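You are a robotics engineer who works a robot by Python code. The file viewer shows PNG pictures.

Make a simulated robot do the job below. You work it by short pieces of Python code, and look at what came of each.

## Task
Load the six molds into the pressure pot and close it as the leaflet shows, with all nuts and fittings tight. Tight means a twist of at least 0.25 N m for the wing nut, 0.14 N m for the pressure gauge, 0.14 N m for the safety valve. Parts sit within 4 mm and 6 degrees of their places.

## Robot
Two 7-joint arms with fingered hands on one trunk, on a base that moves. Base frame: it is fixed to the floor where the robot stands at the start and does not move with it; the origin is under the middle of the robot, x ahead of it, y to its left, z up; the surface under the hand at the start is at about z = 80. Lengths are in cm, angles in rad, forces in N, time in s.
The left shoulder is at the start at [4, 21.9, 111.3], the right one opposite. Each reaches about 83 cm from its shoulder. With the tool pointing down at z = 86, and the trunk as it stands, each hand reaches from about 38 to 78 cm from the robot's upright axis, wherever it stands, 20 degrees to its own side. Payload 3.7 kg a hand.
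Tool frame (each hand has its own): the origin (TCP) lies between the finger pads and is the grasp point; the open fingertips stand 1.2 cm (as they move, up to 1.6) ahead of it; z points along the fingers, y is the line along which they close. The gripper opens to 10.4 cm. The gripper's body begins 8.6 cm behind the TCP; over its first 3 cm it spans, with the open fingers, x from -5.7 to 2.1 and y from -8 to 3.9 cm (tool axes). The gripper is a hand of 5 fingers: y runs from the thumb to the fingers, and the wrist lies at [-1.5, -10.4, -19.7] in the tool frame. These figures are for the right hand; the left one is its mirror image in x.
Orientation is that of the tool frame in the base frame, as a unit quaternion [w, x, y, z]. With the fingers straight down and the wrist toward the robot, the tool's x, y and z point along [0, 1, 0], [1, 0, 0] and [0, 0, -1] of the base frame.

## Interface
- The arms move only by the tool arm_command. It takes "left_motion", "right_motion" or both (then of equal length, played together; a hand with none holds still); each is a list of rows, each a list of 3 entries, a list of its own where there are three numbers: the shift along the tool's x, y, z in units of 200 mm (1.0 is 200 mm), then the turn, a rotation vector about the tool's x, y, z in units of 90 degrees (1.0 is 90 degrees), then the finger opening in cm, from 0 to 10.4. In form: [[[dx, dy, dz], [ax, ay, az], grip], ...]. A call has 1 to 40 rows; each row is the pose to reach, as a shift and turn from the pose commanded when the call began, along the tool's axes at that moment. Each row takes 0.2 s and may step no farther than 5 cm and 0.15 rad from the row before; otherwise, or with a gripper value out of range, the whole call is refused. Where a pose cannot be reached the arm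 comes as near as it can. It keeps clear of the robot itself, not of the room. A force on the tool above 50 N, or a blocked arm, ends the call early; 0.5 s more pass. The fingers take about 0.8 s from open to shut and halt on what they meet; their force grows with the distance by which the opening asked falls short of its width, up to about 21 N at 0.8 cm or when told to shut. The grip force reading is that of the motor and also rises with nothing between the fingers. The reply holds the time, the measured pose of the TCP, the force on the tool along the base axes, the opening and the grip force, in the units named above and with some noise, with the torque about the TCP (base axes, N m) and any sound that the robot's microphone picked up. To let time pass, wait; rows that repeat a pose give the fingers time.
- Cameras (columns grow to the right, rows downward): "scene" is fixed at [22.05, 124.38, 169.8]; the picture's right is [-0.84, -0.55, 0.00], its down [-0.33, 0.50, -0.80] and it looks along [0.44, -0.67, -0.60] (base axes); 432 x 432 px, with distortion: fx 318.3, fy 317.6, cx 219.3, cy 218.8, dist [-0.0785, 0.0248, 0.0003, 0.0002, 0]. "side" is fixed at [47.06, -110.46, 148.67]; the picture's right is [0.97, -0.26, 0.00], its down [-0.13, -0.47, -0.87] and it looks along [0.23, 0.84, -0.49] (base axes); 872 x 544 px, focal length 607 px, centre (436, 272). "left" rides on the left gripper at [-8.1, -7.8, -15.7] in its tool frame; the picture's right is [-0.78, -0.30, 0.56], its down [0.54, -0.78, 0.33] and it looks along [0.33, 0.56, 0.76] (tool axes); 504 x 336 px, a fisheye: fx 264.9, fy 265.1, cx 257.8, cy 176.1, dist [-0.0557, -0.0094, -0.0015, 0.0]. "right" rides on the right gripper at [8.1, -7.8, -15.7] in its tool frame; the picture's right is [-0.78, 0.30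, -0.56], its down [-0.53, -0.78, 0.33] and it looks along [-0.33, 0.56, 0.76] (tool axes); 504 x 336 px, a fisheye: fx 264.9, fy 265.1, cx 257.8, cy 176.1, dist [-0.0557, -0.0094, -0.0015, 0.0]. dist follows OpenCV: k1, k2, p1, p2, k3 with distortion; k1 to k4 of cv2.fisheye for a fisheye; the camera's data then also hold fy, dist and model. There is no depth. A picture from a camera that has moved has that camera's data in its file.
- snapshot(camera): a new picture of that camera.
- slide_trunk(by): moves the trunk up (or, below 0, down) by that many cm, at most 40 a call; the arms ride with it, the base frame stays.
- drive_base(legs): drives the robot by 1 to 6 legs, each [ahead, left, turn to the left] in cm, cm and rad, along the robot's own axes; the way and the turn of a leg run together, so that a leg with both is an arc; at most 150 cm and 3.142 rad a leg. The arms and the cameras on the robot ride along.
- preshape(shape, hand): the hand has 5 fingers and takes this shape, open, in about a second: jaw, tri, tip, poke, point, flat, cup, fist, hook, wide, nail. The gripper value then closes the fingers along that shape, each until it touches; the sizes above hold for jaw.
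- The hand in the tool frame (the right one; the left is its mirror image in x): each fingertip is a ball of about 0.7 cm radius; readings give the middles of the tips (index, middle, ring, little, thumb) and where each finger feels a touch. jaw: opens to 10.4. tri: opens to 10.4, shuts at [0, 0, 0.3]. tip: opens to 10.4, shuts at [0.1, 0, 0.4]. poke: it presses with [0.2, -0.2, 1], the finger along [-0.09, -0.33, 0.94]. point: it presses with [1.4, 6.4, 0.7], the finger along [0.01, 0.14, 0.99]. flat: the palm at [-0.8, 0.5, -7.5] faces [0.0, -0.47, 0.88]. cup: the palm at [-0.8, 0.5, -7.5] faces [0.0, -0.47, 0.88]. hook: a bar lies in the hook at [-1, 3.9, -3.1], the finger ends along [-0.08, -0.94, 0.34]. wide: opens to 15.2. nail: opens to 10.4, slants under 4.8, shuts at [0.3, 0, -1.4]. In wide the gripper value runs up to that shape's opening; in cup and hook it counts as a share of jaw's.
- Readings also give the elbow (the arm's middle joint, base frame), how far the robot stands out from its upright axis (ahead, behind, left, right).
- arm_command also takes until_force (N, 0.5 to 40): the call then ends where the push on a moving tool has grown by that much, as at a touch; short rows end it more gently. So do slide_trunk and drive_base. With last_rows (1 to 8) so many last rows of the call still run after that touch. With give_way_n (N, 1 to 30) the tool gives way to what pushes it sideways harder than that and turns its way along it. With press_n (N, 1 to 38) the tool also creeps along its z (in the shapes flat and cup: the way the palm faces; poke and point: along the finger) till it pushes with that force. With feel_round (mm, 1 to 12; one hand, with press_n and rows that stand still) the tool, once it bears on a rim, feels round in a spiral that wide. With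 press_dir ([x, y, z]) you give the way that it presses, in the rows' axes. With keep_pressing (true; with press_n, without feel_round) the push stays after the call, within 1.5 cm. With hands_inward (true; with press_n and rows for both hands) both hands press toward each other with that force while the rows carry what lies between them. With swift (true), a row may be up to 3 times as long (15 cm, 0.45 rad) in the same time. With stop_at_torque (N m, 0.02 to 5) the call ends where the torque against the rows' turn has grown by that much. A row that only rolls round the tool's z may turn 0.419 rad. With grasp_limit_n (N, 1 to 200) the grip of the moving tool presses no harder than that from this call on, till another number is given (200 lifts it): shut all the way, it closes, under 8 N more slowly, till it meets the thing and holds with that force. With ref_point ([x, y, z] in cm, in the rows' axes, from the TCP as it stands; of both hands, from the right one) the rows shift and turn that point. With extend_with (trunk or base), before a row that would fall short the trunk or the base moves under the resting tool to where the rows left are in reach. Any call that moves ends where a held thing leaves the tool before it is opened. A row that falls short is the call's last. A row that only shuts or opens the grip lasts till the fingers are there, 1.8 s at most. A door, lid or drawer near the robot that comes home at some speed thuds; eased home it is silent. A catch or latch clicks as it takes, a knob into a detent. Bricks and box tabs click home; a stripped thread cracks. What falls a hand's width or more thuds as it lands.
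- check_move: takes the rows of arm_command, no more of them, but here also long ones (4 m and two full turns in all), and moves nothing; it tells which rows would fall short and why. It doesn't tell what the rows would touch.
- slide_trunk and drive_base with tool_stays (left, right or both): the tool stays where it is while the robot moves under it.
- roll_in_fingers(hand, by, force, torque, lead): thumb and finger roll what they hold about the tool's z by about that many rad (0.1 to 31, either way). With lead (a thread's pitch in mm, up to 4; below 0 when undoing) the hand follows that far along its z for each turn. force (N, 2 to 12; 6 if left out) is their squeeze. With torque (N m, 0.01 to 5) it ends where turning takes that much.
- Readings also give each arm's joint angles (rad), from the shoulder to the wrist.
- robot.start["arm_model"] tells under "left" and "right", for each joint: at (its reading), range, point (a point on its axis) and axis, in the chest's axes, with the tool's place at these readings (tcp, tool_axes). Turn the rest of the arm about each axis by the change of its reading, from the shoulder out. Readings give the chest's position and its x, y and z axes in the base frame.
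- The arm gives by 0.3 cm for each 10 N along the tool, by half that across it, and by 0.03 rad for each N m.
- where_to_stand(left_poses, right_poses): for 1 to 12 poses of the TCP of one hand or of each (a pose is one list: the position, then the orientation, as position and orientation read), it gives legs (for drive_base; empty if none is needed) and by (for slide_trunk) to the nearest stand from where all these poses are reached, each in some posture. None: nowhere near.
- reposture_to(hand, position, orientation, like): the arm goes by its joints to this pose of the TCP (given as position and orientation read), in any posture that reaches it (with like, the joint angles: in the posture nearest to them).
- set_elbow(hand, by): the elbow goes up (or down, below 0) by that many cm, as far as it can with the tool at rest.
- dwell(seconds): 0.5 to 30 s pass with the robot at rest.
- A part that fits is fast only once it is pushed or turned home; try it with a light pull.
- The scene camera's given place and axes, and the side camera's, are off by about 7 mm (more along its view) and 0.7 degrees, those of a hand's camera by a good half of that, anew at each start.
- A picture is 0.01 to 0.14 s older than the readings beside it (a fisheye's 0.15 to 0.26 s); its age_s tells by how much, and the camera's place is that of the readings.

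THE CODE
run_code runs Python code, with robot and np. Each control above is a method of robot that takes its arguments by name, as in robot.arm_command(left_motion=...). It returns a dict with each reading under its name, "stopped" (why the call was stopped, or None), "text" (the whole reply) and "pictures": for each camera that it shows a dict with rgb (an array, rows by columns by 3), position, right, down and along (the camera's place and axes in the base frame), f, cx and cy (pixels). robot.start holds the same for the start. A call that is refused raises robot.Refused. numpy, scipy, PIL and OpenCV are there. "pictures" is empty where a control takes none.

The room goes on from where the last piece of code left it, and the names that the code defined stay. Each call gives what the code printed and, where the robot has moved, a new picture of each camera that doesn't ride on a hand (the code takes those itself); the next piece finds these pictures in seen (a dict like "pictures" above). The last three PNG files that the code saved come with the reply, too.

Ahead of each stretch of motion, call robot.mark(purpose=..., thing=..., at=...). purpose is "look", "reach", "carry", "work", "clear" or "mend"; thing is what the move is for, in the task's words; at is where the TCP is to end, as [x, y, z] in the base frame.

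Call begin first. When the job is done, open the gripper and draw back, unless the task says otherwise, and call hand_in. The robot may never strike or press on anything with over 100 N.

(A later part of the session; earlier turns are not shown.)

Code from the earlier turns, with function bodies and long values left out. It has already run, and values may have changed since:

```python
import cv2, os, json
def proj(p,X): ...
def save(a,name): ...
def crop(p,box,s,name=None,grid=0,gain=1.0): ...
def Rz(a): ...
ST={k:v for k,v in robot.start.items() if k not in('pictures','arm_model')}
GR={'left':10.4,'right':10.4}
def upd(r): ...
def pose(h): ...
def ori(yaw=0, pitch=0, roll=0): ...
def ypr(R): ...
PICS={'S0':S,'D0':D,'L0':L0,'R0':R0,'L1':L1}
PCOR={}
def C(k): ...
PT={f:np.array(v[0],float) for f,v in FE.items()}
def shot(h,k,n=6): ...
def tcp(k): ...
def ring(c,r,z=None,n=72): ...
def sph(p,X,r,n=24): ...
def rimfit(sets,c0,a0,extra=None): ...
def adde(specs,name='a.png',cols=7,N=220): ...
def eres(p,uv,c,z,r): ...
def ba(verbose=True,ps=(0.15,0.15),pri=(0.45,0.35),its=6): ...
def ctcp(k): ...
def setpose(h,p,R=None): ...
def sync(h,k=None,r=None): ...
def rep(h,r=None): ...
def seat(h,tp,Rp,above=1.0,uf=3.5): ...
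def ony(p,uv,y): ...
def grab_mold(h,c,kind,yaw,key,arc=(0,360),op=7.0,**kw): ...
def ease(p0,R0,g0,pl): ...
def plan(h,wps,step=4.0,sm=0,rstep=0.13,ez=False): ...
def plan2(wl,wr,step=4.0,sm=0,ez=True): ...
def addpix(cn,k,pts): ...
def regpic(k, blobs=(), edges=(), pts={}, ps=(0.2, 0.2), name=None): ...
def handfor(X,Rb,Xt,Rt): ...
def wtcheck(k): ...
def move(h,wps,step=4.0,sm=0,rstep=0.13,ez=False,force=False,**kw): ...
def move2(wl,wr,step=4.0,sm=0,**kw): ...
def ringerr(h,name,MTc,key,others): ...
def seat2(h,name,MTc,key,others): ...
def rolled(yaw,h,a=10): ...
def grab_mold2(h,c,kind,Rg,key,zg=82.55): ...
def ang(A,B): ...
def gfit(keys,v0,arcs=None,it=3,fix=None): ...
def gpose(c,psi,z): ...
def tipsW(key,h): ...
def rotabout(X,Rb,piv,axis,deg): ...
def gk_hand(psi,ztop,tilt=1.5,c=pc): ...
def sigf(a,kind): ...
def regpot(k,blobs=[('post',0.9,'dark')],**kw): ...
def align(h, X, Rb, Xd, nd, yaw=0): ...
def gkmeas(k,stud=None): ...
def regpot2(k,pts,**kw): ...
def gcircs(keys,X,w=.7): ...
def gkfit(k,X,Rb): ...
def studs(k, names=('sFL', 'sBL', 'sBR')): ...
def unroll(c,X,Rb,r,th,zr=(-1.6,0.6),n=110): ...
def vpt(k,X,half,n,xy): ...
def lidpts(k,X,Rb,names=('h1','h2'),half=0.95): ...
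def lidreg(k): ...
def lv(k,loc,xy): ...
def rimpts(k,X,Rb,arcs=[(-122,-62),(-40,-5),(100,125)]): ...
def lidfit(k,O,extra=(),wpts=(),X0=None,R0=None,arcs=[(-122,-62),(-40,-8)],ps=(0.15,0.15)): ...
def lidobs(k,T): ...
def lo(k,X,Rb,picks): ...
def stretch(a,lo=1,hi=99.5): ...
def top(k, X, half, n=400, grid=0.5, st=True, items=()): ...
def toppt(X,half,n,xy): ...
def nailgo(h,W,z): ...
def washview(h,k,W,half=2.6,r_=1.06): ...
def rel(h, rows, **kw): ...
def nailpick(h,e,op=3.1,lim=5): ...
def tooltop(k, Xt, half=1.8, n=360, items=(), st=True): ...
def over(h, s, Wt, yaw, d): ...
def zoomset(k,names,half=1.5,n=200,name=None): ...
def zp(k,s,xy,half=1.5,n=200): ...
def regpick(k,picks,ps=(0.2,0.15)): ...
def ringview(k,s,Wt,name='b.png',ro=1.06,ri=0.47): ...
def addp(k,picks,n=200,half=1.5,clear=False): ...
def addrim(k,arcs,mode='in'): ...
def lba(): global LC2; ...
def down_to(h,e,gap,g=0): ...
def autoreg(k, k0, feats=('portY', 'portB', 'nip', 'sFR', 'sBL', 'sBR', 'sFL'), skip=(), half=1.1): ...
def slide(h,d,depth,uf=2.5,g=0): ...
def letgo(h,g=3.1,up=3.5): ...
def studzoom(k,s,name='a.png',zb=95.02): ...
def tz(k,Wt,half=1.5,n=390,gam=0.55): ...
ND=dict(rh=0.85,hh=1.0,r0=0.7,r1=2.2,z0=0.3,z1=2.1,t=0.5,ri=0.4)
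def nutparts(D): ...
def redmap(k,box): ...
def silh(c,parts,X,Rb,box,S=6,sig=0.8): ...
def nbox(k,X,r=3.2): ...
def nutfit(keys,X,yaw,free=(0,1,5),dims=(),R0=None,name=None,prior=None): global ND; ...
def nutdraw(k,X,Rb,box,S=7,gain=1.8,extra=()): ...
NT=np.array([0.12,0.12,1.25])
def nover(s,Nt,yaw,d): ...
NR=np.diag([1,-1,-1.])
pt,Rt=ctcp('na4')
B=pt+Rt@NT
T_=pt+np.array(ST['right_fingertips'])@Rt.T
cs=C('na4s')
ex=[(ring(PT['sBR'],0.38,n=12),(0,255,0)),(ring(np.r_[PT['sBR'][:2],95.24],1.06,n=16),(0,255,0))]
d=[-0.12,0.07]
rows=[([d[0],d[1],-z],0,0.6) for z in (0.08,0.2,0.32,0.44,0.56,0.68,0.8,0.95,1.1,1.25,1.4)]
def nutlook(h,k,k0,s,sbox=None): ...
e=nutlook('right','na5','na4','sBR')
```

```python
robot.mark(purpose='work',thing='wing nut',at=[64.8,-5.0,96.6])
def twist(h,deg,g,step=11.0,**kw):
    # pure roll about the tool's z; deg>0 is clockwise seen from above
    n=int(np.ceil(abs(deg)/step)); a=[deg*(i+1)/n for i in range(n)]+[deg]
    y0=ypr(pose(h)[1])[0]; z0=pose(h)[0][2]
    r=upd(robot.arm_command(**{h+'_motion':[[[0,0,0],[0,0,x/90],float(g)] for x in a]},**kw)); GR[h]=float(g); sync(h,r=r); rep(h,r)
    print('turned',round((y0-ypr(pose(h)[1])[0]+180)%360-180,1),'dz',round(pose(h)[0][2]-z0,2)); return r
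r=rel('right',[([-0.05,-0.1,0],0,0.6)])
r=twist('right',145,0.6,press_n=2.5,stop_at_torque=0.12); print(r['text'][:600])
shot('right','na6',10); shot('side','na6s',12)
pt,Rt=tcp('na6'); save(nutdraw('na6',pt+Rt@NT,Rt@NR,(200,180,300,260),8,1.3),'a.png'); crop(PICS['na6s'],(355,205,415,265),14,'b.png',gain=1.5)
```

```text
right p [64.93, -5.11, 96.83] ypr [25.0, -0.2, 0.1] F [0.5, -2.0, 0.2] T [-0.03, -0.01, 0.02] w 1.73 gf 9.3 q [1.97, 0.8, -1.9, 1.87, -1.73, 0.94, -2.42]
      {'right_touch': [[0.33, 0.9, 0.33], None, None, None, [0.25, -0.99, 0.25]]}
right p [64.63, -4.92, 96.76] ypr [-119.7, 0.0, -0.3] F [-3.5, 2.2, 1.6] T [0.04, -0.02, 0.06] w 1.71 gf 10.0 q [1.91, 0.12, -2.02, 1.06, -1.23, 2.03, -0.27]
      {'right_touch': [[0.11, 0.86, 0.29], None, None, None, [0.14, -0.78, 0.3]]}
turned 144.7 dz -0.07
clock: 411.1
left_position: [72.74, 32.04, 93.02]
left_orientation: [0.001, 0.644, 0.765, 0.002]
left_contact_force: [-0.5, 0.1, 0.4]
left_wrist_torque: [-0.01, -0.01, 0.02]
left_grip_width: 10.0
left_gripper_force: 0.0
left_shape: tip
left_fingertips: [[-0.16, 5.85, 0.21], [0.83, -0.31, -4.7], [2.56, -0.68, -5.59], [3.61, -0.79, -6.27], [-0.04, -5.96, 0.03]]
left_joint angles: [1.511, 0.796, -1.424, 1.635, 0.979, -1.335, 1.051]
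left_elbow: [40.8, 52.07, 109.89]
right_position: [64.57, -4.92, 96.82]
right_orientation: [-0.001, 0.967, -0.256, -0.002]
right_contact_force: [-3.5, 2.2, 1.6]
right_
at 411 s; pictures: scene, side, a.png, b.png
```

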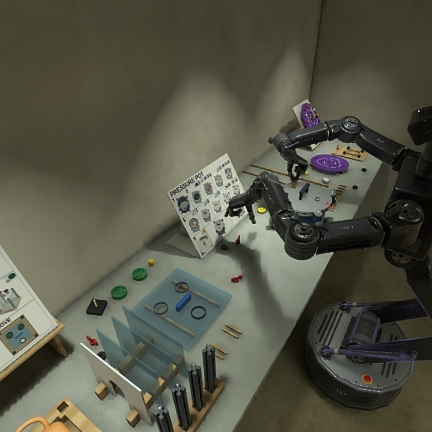

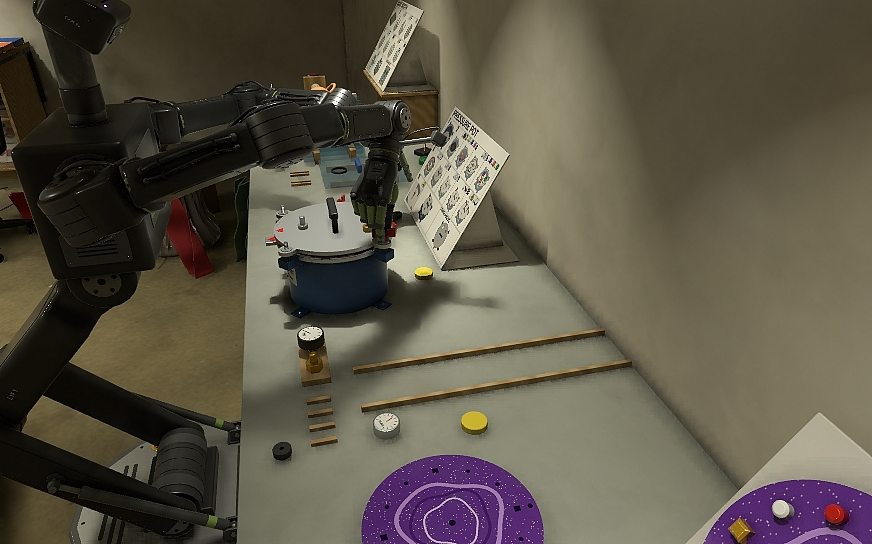

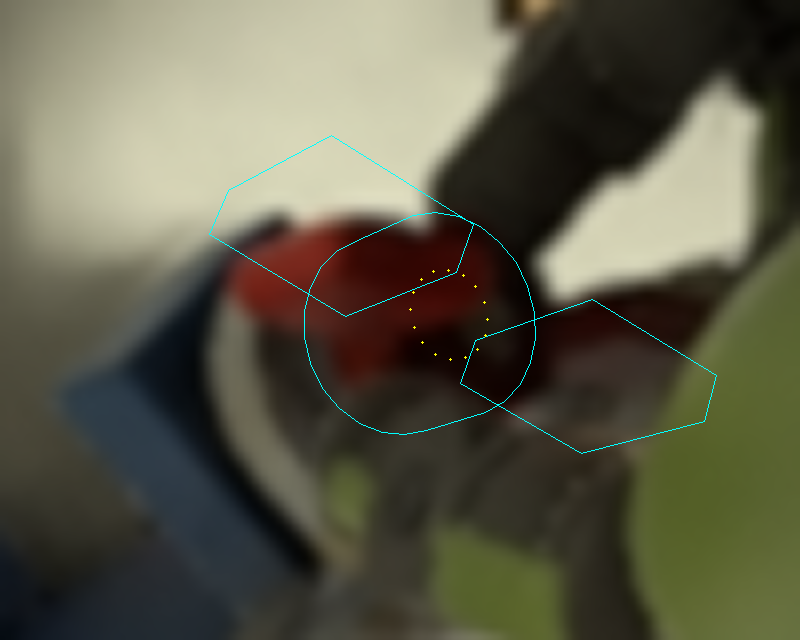

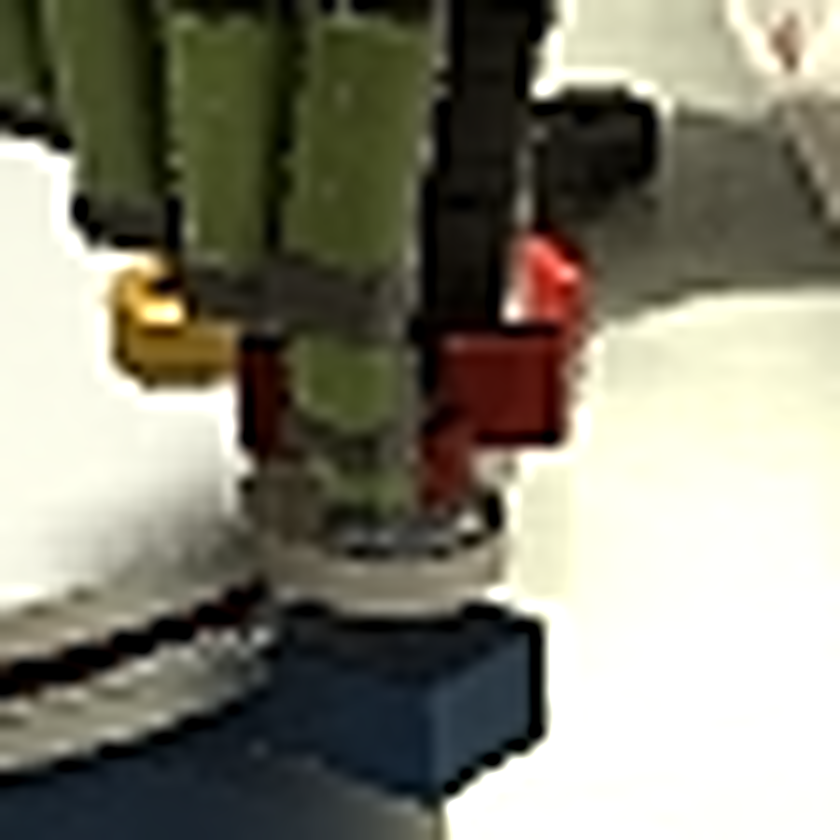

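```python
IT=np.array([0.08,3.3,0.37]); S_=PT['sBR'].copy()
Rh=ori(-5); t=np.r_[S_[:2]+1.9*np.array([np.cos(np.radians(60)),np.sin(np.radians(60))]),0]-Rh@IT; t[2]=99.3
p,R=pose('right')
r=move('right',[(None,None,3.5),(p+[0,0,1.2],ori(-115),5.2),([p[0],p[1],99.3],ori(-95),5.2),(t,Rh,5.2)],step=2,rstep=0.14,ez=True)
shot('right','na7',10); shot('side','na7s',12); autoreg('na7','na3',skip=('sBR',)); print(ST['right_fingertips'])
XN,RN,_=nutfit(['na7'],[S_[0],S_[1],95.5],0,free=(2,5))
save(np.concatenate([nutdraw('na7',XN,RN,(190,120,290,220),6,1.3),nutdraw('na7s',XN,RN,(365,215,405,255),15,1.3)],1),'a.png')
```

```text
right p [62.51, -3.0, 99.15] ypr [-5.0, 0.2, 0.0] F [-0.6, -0.1, 0.4] T [0.0, 0.03, -0.03] w 5.22 gf 0.1 q [2.12, 0.62, -1.97, 1.98, -1.85, 1.24, -1.65]
na7 pcor [0.06, -0.01, 0.04, -0.0, -0.01, -0.0] {'portB': 0.1} true tcp [62.58, -3.08, 99.17]
[[0.03, 3.29, 0.31], [-0.86, -0.38, -4.67], [-2.58, -0.68, -5.53], [-3.63, -0.89, -6.18], [0.0, -3.45, 0.34]]
nut [64.67 -4.81 96.01] zyx [-13.8   0.    0. ] {} rms 0.142
at 416 s; pictures: scene, side, a.png
```

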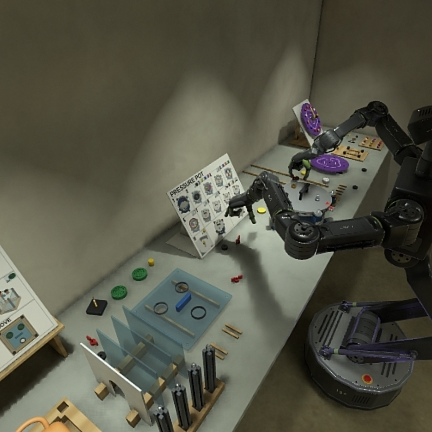

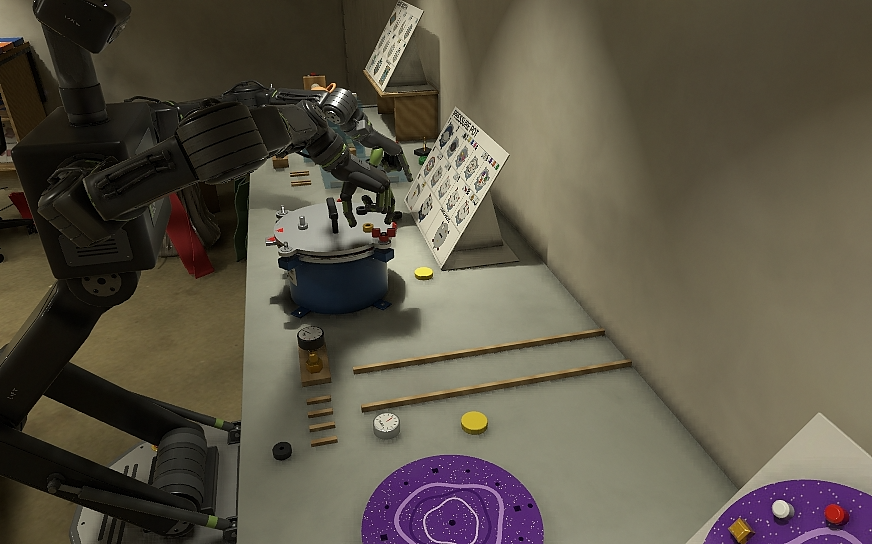

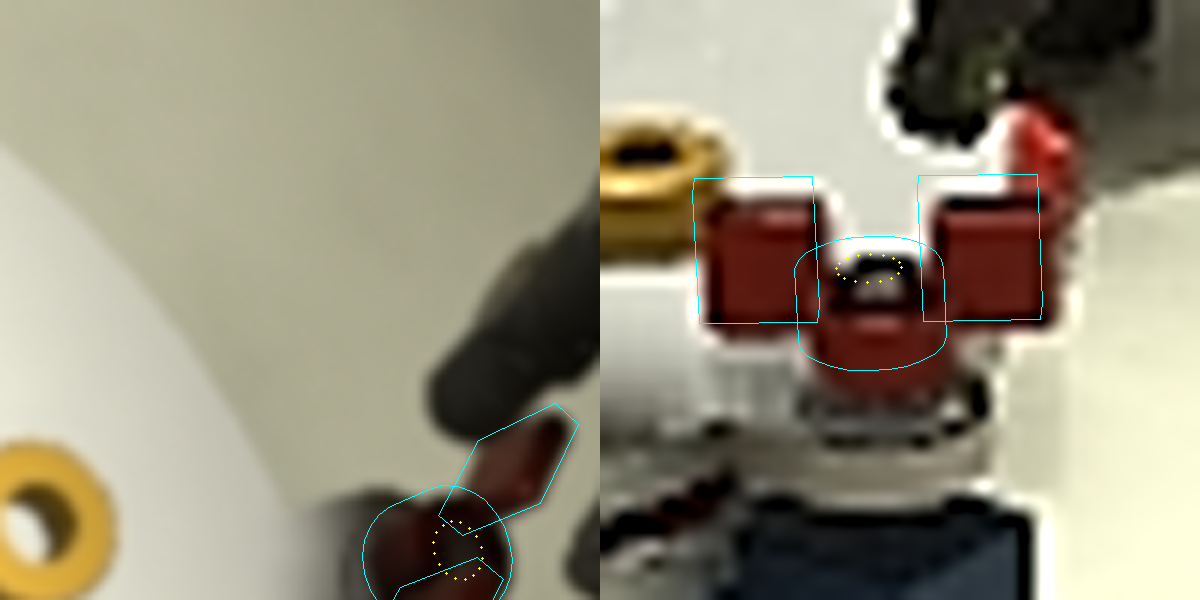

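```python
import inspect
print(ST['text'])
shot('right','w0',8); shot('side','w0s',10); shot('scene','w0c',8)
save(PICS['w0']['rgb'],'a.png')
u=proj(C('w0s'),PT['sBR']); crop(PICS['w0s'],(int(u[0])-60,int(u[1])-60,int(u[0])+60,int(u[1])+40),7,'b.png',gain=1.3)
print(pose('right'),IT)
```

```text
clock: 416.4
left_position: [72.71, 31.99, 93.02]
left_orientation: [0.001, 0.644, 0.765, 0.002]
left_contact_force: [-0.4, 0.2, -0.5]
left_wrist_torque: [0.02, 0.0, 0.01]
left_grip_width: 10.0
left_gripper_force: 0.1
left_shape: tip
left_fingertips: [[-0.16, 5.85, 0.21], [0.83, -0.31, -4.7], [2.56, -0.68, -5.59], [3.61, -0.79, -6.27], [-0.04, -5.96, 0.03]]
left_joint angles: [1.51, 0.798, -1.424, 1.637, 0.977, -1.333, 1.052]
left_elbow: [41.03, 51.92, 109.99]
right_position: [62.49, -2.98, 99.14]
right_orientation: [0.001, 0.737, 0.676, 0.002]
right_contact_force: [-0.6, -0.1, 0.4]
right_wrist_torque: [0.0, 0.03, -0.03]
right_grip_width: 5.22
right_gripper_force: 0.1
right_shape: tip
right_fingertips: [[0.03, 3.29, 0.31], [-0.86, -0.38, -4.67], [-2.58, -0.68, -5.53], [-3.63, -0.89, -6.18], [0.0, -3.45, 0.34]]
right_joint angles: [2.124, 0.623, -1.969, 1.984, -1.847, 1.241, -1.648]
right_elbow: [40.04, -29.83, 124.56]
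right joints allow a turn about the tool's z of: [5.411, -0.873]
trunk travel left (down, up): [-34.7, 12.5]
robot x, y, heading: [12.93, 9.32, -0.01]
stands out: [66.2, 37.4, 50.3, 46.0]
chest position: [13.34, 9.06, 111.05]
chest axes: [[1.0, -0.0082, -0.0023], [0.0082, 1.0, -0.0005], [0.0023, 0.0005, 1.0]]
(array([62.51273792, -3.00169435, 99.15103895]), array([[ 8.70552341e-02,  9.96197823e-01,  3.35915103e-03],
       [ 9.96203292e-01, -8.70568282e-02,  3.31025385e-04],
       [ 6.22203802e-04,  3.31757982e-03, -9.99994303e-01]])) [0.08 3.3  0.37]
at 416 s; pictures: a.png, b.png
```

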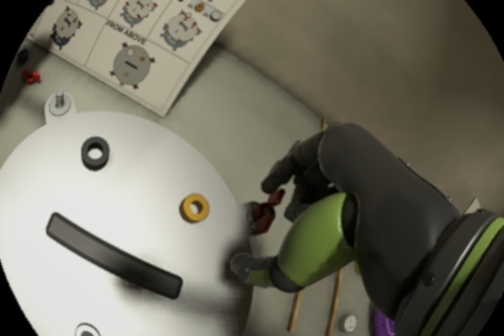

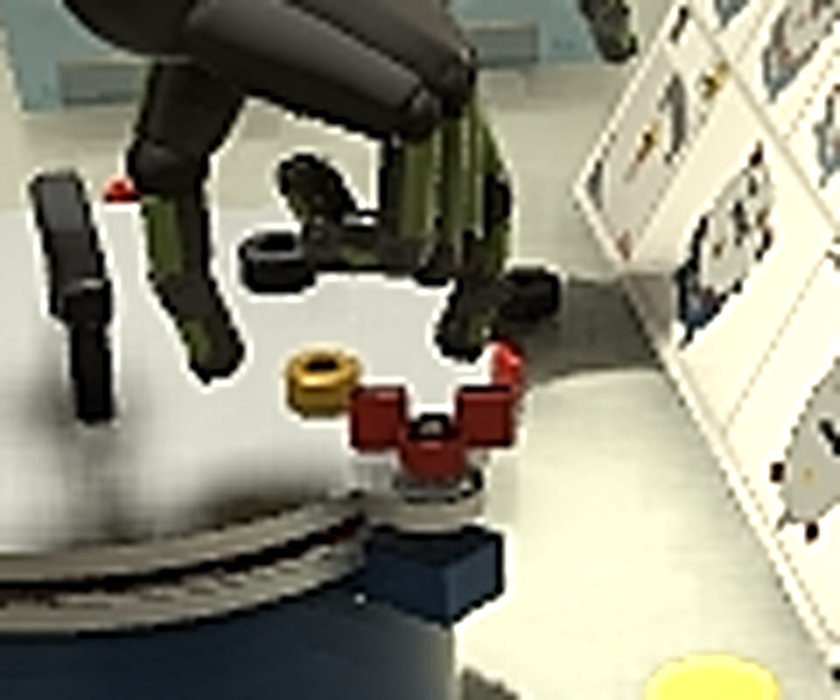

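```python
def orbit(h,a0,a1,R=1.9,dz0=0,da=30,g=None,dzt=0.0,**kw):
    # the finger now stands over angle a0 (deg) at radius R; go down by dz0, then round the stud to a1
    g=GR[h] if g is None else g
    P=lambda a:R*np.array([np.cos(np.radians(a)),np.sin(np.radians(a)),0])
    rows=[]
    if dz0:
        for f in (0.5,0.9): rows.append(([0,0,dz0*f],0,g))
    n=int(np.ceil(abs(a1-a0)/da))
    for i in range(1,n+1):
        a=a0+(a1-a0)*i/n; rows.append((P(a)-P(a0)+[0,0,dz0+dzt*(a0-a)/360],0,g))
    rows.append(rows[-1])
    return rel(h,rows,**kw)
robot.mark(purpose='work',thing='wing nut',at=[62.5,-3.0,97.2])
pA0=pose('right')[0].copy(); SC=pA0-1.9*np.array([np.cos(np.radians(60)),np.sin(np.radians(60)),0])
r=orbit('right',60,-420,dz0=-1.95,dzt=-0.15,until_force=6)
print(r['text'][:1500])
d=pose('right')[0]-SC; print('angle',np.degrees(np.arctan2(d[1],d[0])),'R',np.hypot(*d[:2]))
shot('right','w1',8); shot('side','w1s',10)
crop(PICS['w1'],(190,140,340,290),5,'a.png',gain=1.5)
u=proj(C('w1s'),PT['sBR']); crop(PICS['w1s'],(int(u[0])-40,int(u[1])-40,int(u[0])+40,int(u[1])+30),10,'b.png',gain=1.3)
```

```text
right p [62.54, -6.31, 97.05] ypr [-5.0, 0.1, 0.0] F [1.6, 1.8, 0.0] T [0.01, 0.04, 0.07] w 5.34 gf 0.1 q [2.1, 0.72, -2.0, 2.03, -1.91, 1.21, -1.68]
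      {'right_touch': [[-0.22, 2.89, 0.33], None, None, None, None]}
clock: 424.0
left_position: [72.74, 31.99, 93.02]
left_orientation: [0.001, 0.644, 0.765, 0.002]
left_contact_force: [-0.2, -0.1, 0.6]
left_wrist_torque: [0.01, -0.01, -0.02]
left_grip_width: 10.0
left_gripper_force: 0.1
left_shape: tip
left_fingertips: [[-0.16, 5.85, 0.21], [0.83, -0.31, -4.7], [2.56, -0.68, -5.59], [3.61, -0.79, -6.27], [-0.04, -5.96, 0.03]]
left_joint angles: [1.513, 0.798, -1.424, 1.637, 0.979, -1.335, 1.051]
left_elbow: [40.85, 52.35, 109.75]
right_position: [62.51, -6.37, 97.17]
right_orientation: [0.0, 0.737, 0.676, 0.001]
right_contact_force: [1.6, 1.8, 0.0]
right_wrist_torque: [0.01, 0.04, 0.07]
right_grip_width: 5.34
right_gripper_force: 0.1
right_shape: tip
right_fingertips: [[-0.04, 3.56, 0.43], [-0.86, -0.38, -4.67], [-2.58, -0.68, -5.53], [-3.63, -0.89, -6.18], [0.0, -3.45, 0.34]]
right_touch: [[-0.22, 2.89, 0.33], -, -, -, -]
right_joint angles: [2.1, 0.724, -2.005, 2.03, -1.911, 1.206, -1.681]
right_elbow: [38.79, -32.85, 122.78]
right joints allow a turn about the tool's z of: [5.236, -0.873]
trunk travel left (down, up): [-34.7, 12.5]
robot x, y, heading: [12.93, 9.32, -0.01]
stands out: [66.2, 37.5, 50.3, 48.8]
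chest position: [13.47, 9.19, 110.84]
chest axes: [[1.0, -0.0083, -0.0027], [0.0083, 1.0, -0.0005], [0.0027, 0.0005, 1.0]]
angle -59.52088180619933 R 1.9245241882104547
at 424 s; pictures: scene, side, a.png, b.png
```

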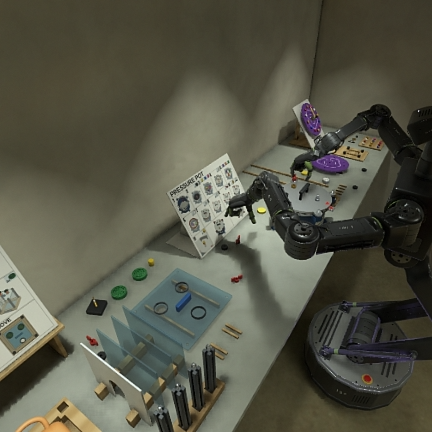

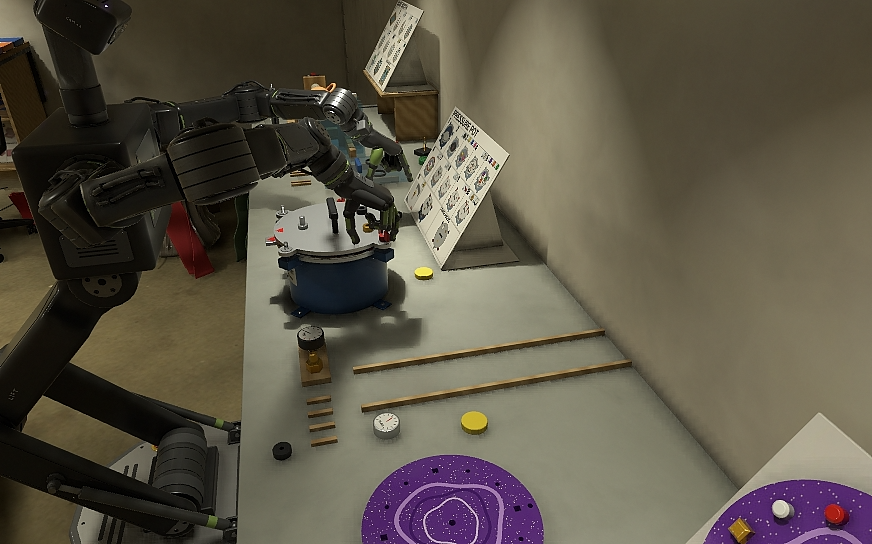

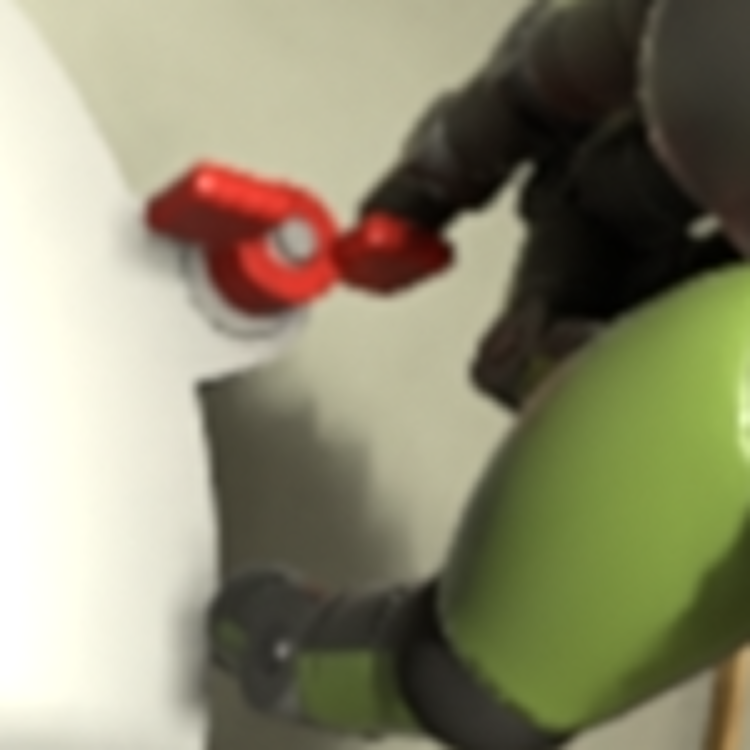

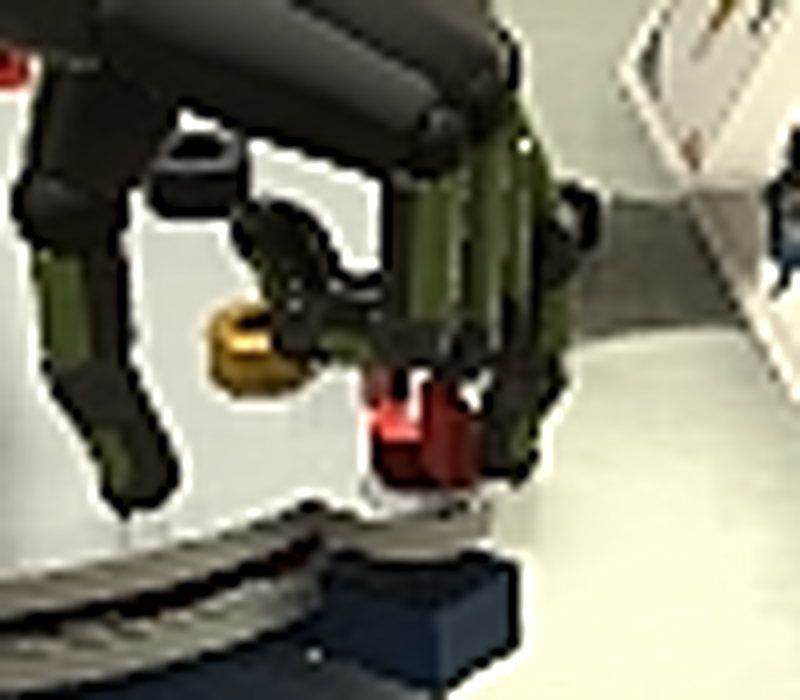

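```python
r=orbit('right',-60,-60-540,dzt=-0.1,until_force=6)
def orep(h,SC):
    d=pose(h)[0]-SC; a=np.degrees(np.arctan2(d[1],d[0])); F=np.array(ST[h+'_contact_force']); t=np.array([-np.sin(np.radians(a)),np.cos(np.radians(a)),0])
    print('clock',ST['clock'],'angle',round(a,1),'R',round(np.hypot(*d[:2]),2),'Ft',round(F@t,1),'tips',ST[h+'_fingertips'][0]); return a
orep('right',SC)
shot('right','w2',8); shot('side','w2s',10)
crop(PICS['w2'],(170,140,320,290),5,'a.png',gain=1.2)
u=proj(C('w2s'),PT['sBR']); crop(PICS['w2s'],(int(u[0])-40,int(u[1])-40,int(u[0])+40,int(u[1])+30),10,'b.png',gain=1.3)
```

```text
right p [59.64, -4.76, 97.09] ypr [-5.1, 0.2, 0.1] F [-0.5, -1.2, 0.0] T [0.0, -0.04, 0.01] w 4.92 gf 0.1 q [2.13, 0.7, -2.0, 2.13, -1.91, 1.25, -1.58]
     stopped in row 5 (right hand): the force on the tool changed by as much as was asked; the commanded pose now lies on the row's line, as far along as the tool go {'right_touch': [[0.7, 4.21, -0.87], None, None, None, None]}
clock 426.5 angle -176.7 R 1.92 Ft 1.2 tips [0.05, 2.96, 0.4]
at 427 s; pictures: scene, side, a.png, b.png
```

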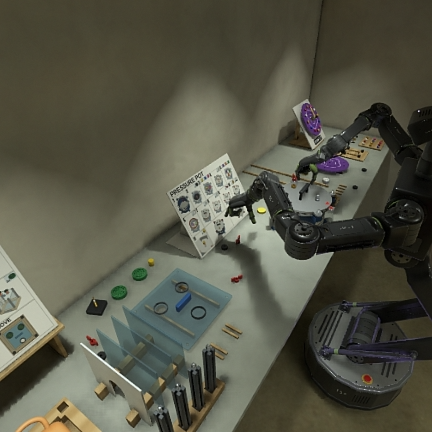

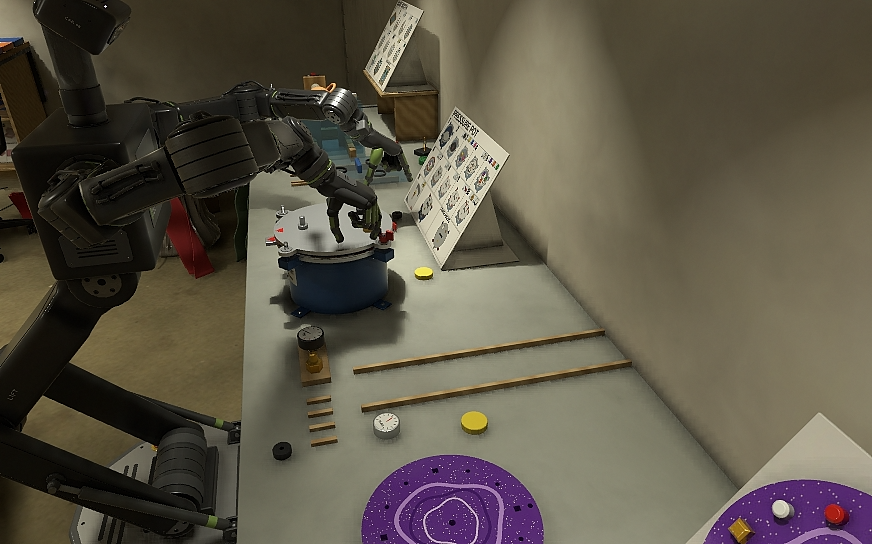

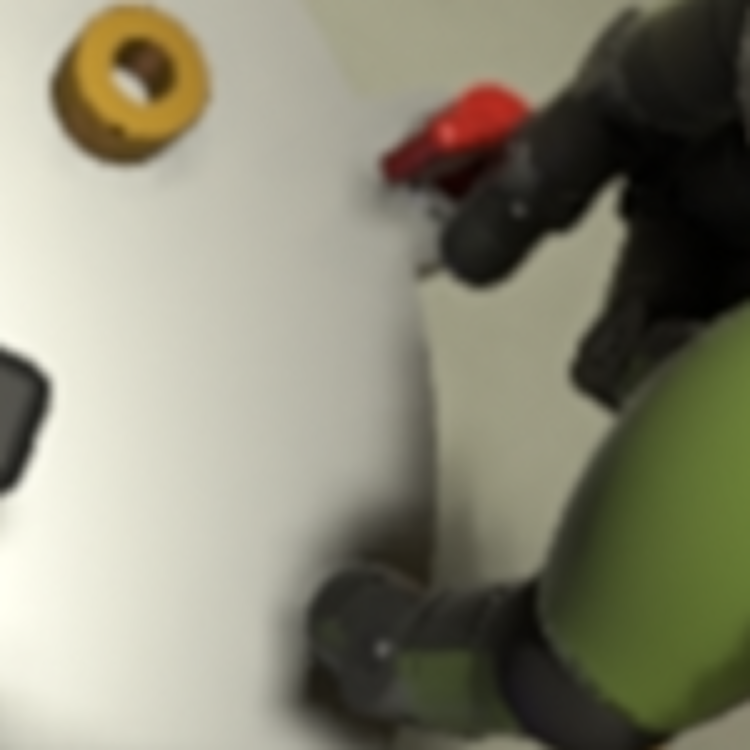

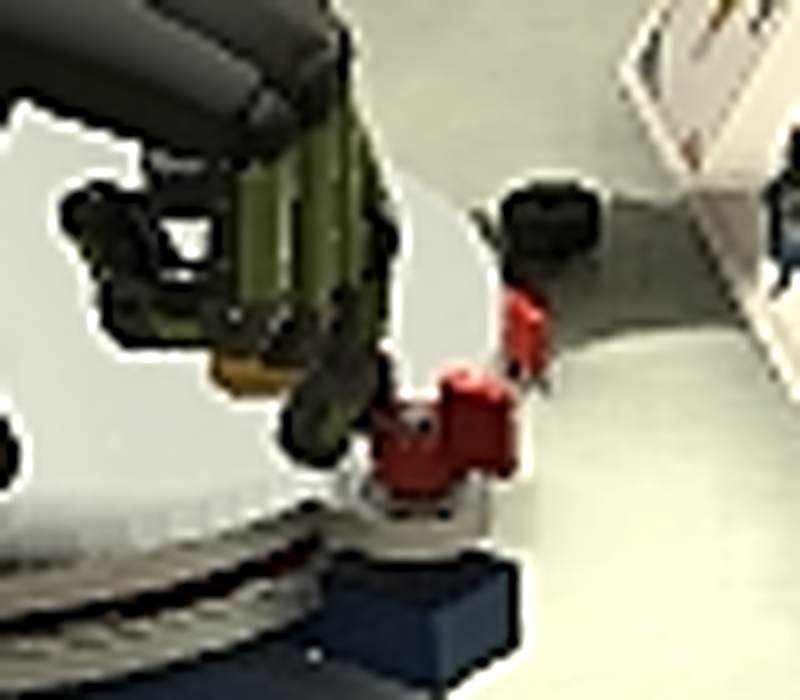

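```python
print(r['text'][:400])
ims=[]
for k,yw in (('w0s',-12),('w1s',-78),('w2s',-52)):
    u=proj(C(k),PT['sBR']); b=(int(u[0])-14,int(u[1])-14,int(u[0])+14,int(u[1])+18)
    ims.append(np.concatenate([crop(PICS[k],b,12,None,gain=1.4),nutdraw(k,np.r_[PT['sBR'][:2]+[0.1,0],95.24],Rz(yw),b,12,1.4)],0))
save(np.concatenate(ims,1),'a.png')
for k,yw in (('w0s',-12),('w2s',-52)):
    nutfit([k],np.r_[PT['sBR'][:2]+[0.1,0],95.4],yw,free=(0,2,5))
```

```text
clock: 426.5
left_position: [72.7, 32.0, 93.05]
left_orientation: [0.001, 0.644, 0.765, 0.002]
left_contact_force: [0.7, 0.4, 0.2]
left_wrist_torque: [-0.01, 0.04, 0.02]
left_grip_width: 10.0
left_gripper_force: 0.0
left_shape: tip
left_fingertips: [[-0.16, 5.85, 0.21], [0.83, -0.31, -4.7], [2.56, -0.68, -5.59], [3.61, -0.79, -6.27], [-0.04, -5.96, 0.03]]
left_joint angles: [1.513, 0.796, -1.424, 
nut [64.81 -4.81 95.64] zyx [-10.4   0.    0. ] {} rms 0.279
nut [65.01 -4.81 95.34] zyx [-60.5   0.    0. ] {} rms 0.303
at 427 s; pictures: a.png
```

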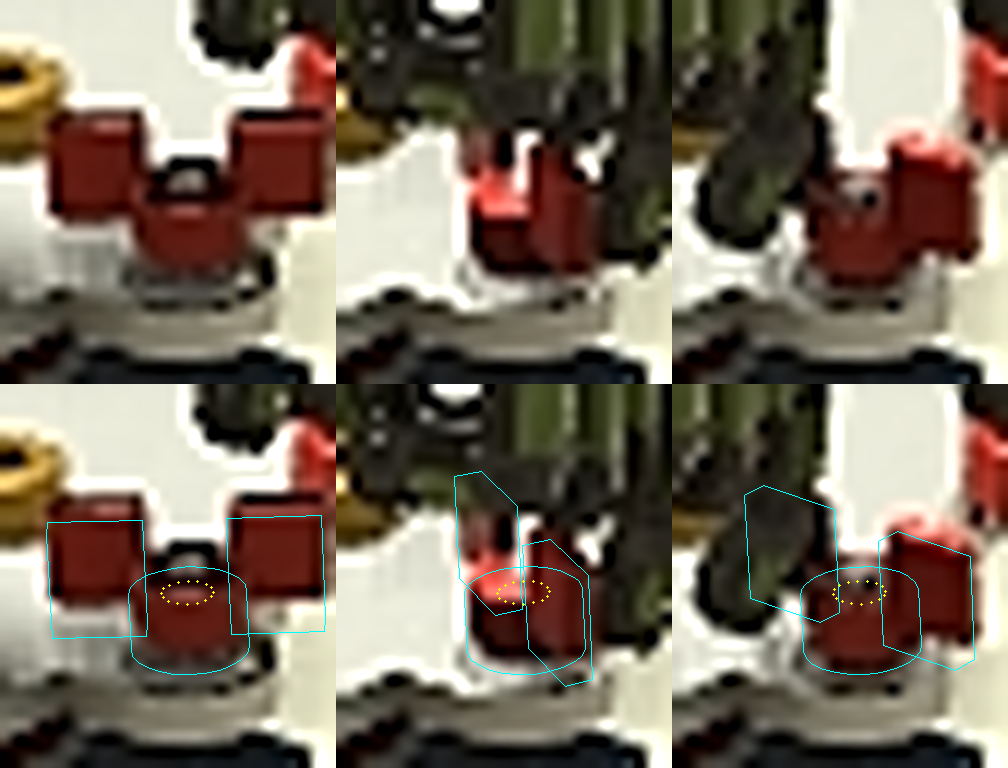

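```python
r=orbit('right',-177,-177-330,dzt=0,until_force=7)
print(r['stopped'])
orep('right',SC)
shot('right','w3',8); shot('side','w3s',10)
crop(PICS['w3'],(170,140,320,290),5,'a.png',gain=1.2)
u=proj(C('w3s'),PT['sBR']); crop(PICS['w3s'],(int(u[0])-40,int(u[1])-40,int(u[0])+40,int(u[1])+30),10,'b.png',gain=1.3)
```

```text
right p [59.93, -5.85, 97.0] ypr [-5.3, 0.2, 0.0] F [3.3, -2.0, 1.0] T [-0.03, 0.01, -0.06] w 5.04 gf 0.1 q [2.13, 0.73, -2.01, 2.13, -1.92, 1.24, -1.6]
      {'right_touch': [[0.5, 3.14, 0.05], None, None, None, None]}
None
clock 431.4 angle -143.6 R 2.03 Ft 3.6 tips [0.06, 3.24, 0.46]
at 432 s; pictures: scene, side, a.png, b.png
```

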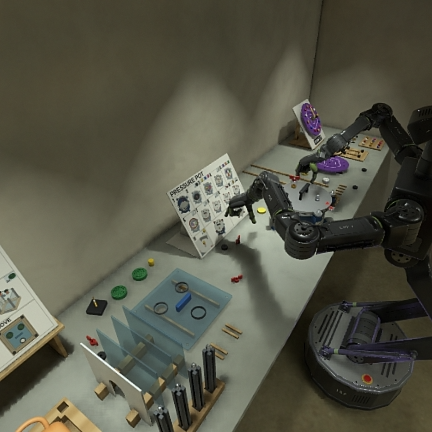

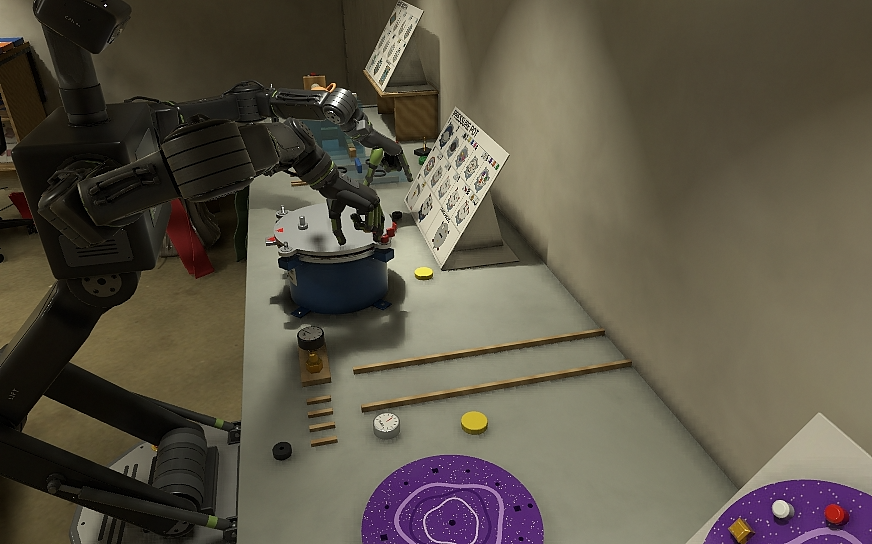

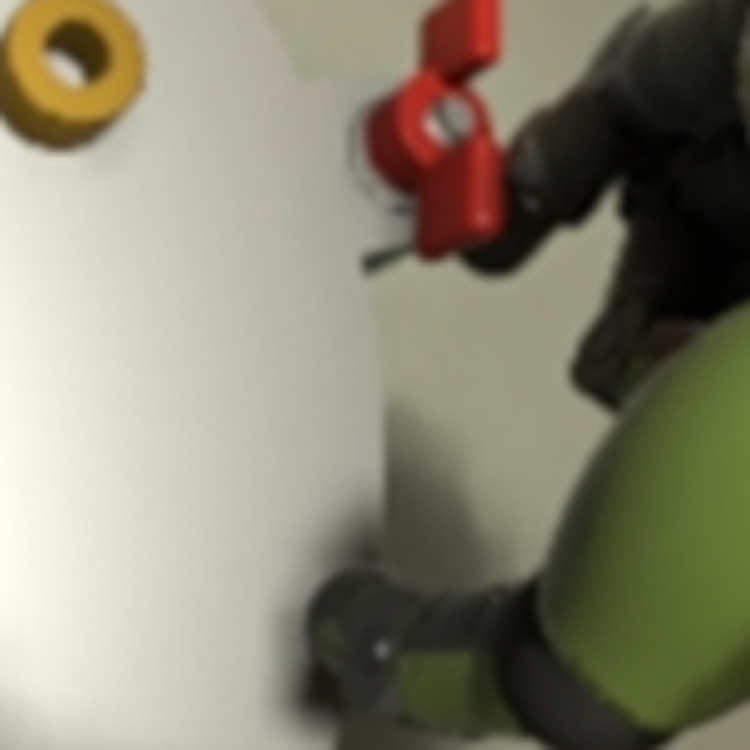

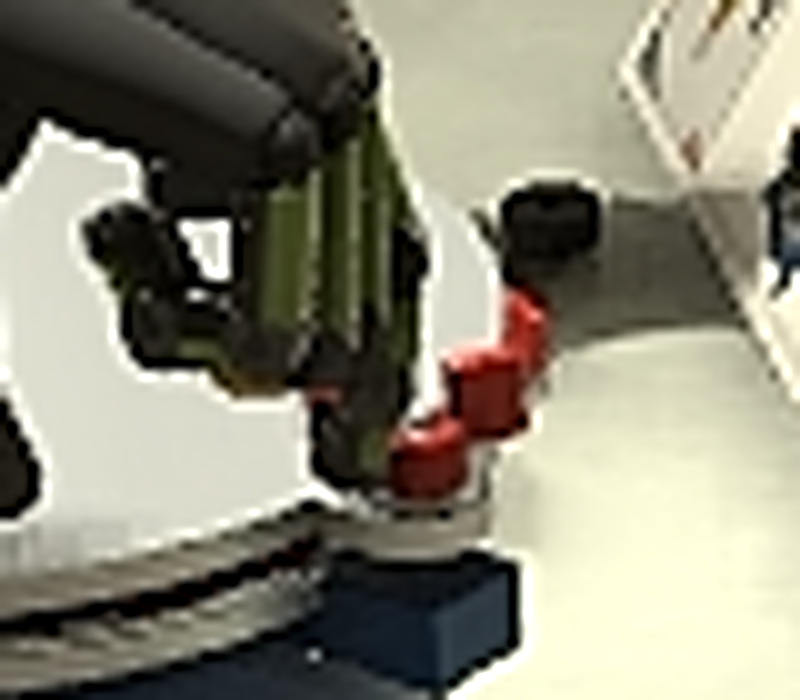

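```python
ims=[]
for k,yw in (('w0s',-12),('w2s',-52),('w3s',15)):
    u=proj(C(k),PT['sBR']); b=(int(u[0])-14,int(u[1])-14,int(u[0])+14,int(u[1])+24)
    ims.append(np.concatenate([crop(PICS[k],b,12,None,gain=1.4),nutdraw(k,np.r_[PT['sBR'][:2]+[0.1,0],95.24],Rz(yw),b,12,1.4)],0))
save(np.concatenate(ims,1),'a.png')
ims=[crop(PICS[k],(255,195,405,275),6,None,gain=1.3) for k in ('w0s','w3s')]
save(np.concatenate(ims,0),'b.png')
for k in ('w1','w3'):
    print(k,ctcp(k)[0])
PCOR['w1']=np.zeros(6); print([k for k in PCOR][-12:])
```

```text
w1 [62.56780671 -6.24144931 96.9355315 ]
w3 [59.98774871 -5.81720014 97.01191358]
['lt0', 'wl4', 'wl5', 'wl6', 'wl12', 'wl20', 'wl21', 'na3', 'na4', 'na5', 'na7', 'w1']
at 432 s; pictures: a.png, b.png
```

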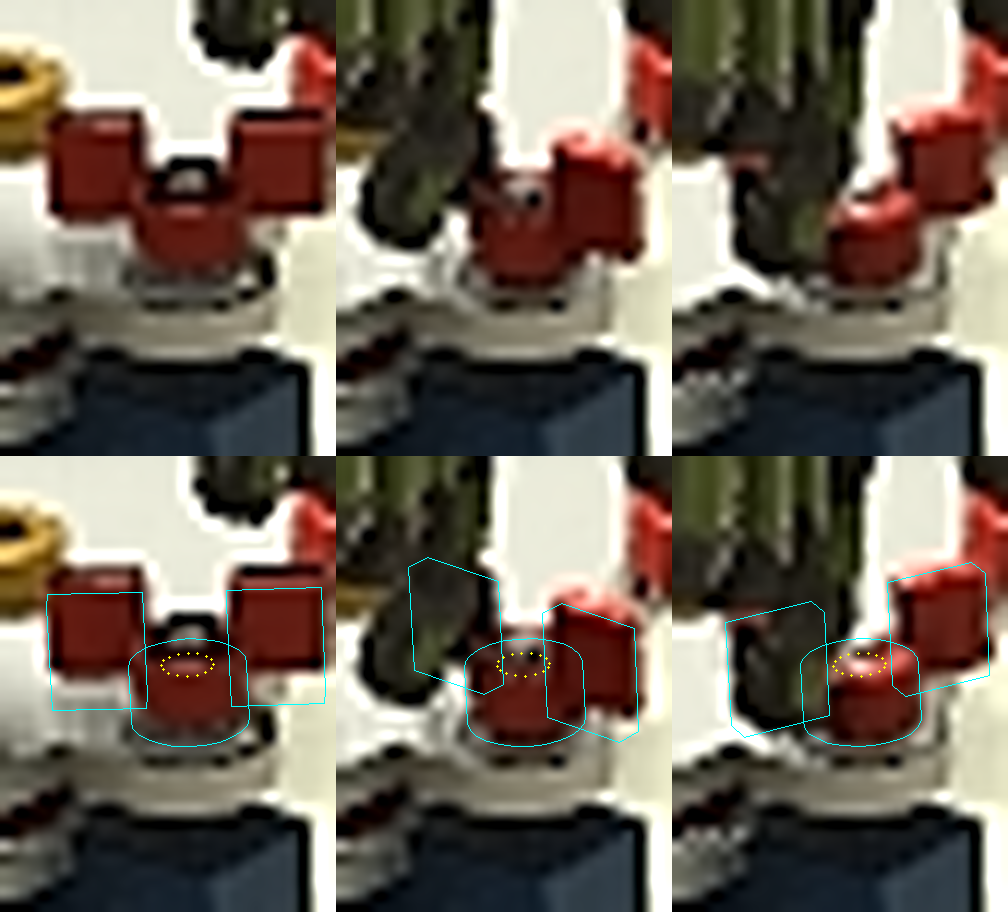

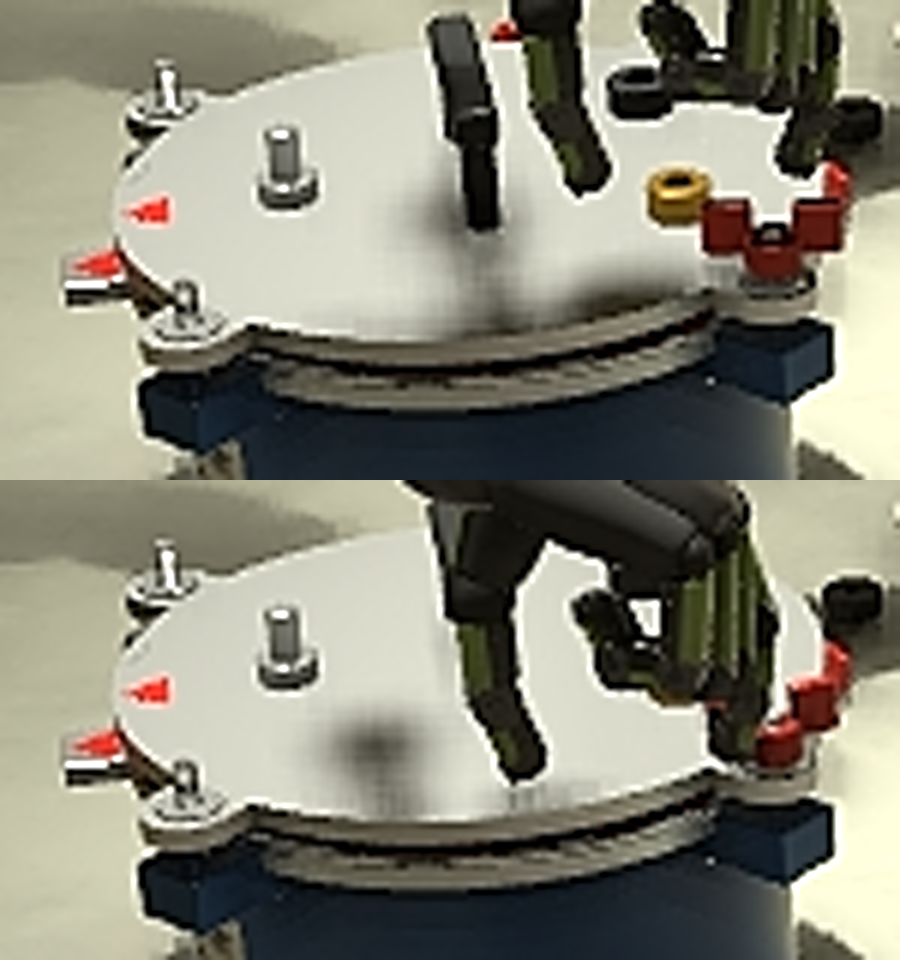

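```python
ims=[]
for k in ('w1','w3'):
    try: autoreg(k,'na7',skip=('sBR',))
    except Exception as e: print(k,e)
    ex=[(ring(PT['sBR'],0.38,n=12),(0,255,0))]+[(ring(np.r_[PT['sBR'][:2],z],0.96,n=30),c) for z,c in ((96.24,(0,255,255)),(95.24,(255,255,0)))]
    u=proj(C(k),PT['sBR']); b=(int(u[0])-32,int(u[1])-32,int(u[0])+32,int(u[1])+32)
    a=crop(PICS[k],b,9,None,gain=1.2); a2=a.copy()
    for P,col in ex:
        for q in (proj(C(k),np.array(P))-b[:2]+0.5)*9-0.5: cv2.circle(a2,tuple(np.round(q).astype(int).tolist()),1,col,-1)
    ims.append(np.concatenate([a,a2],0))
save(np.concatenate(ims,1),'a.png')
nutfit(['w1'],np.r_[PT['sBR'][:2],95.4],-78,free=(2,5))
nutfit(['w3'],np.r_[PT['sBR'][:2],95.3],15,free=(2,5))
```

```text
w1 pcor [0.04, 0.03, -0.06, -0.01, -0.0, 0.02] {'portY': 0.2, 'portB': 0.2} true tcp [62.52, -6.27, 96.99]
w3 pcor [0.01, -0.0, 0.03, -0.02, -0.02, 0.07] {'portY': 0.6, 'portB': 0.6} true tcp [60.02, -5.84, 97.0]
nut [64.67 -4.81 95.81] zyx [-74.9   0.    0. ] {} rms 0.094
nut [64.67 -4.81 95.81] zyx [15.6  0.   0. ] {} rms 0.108
at 432 s; pictures: a.png
```

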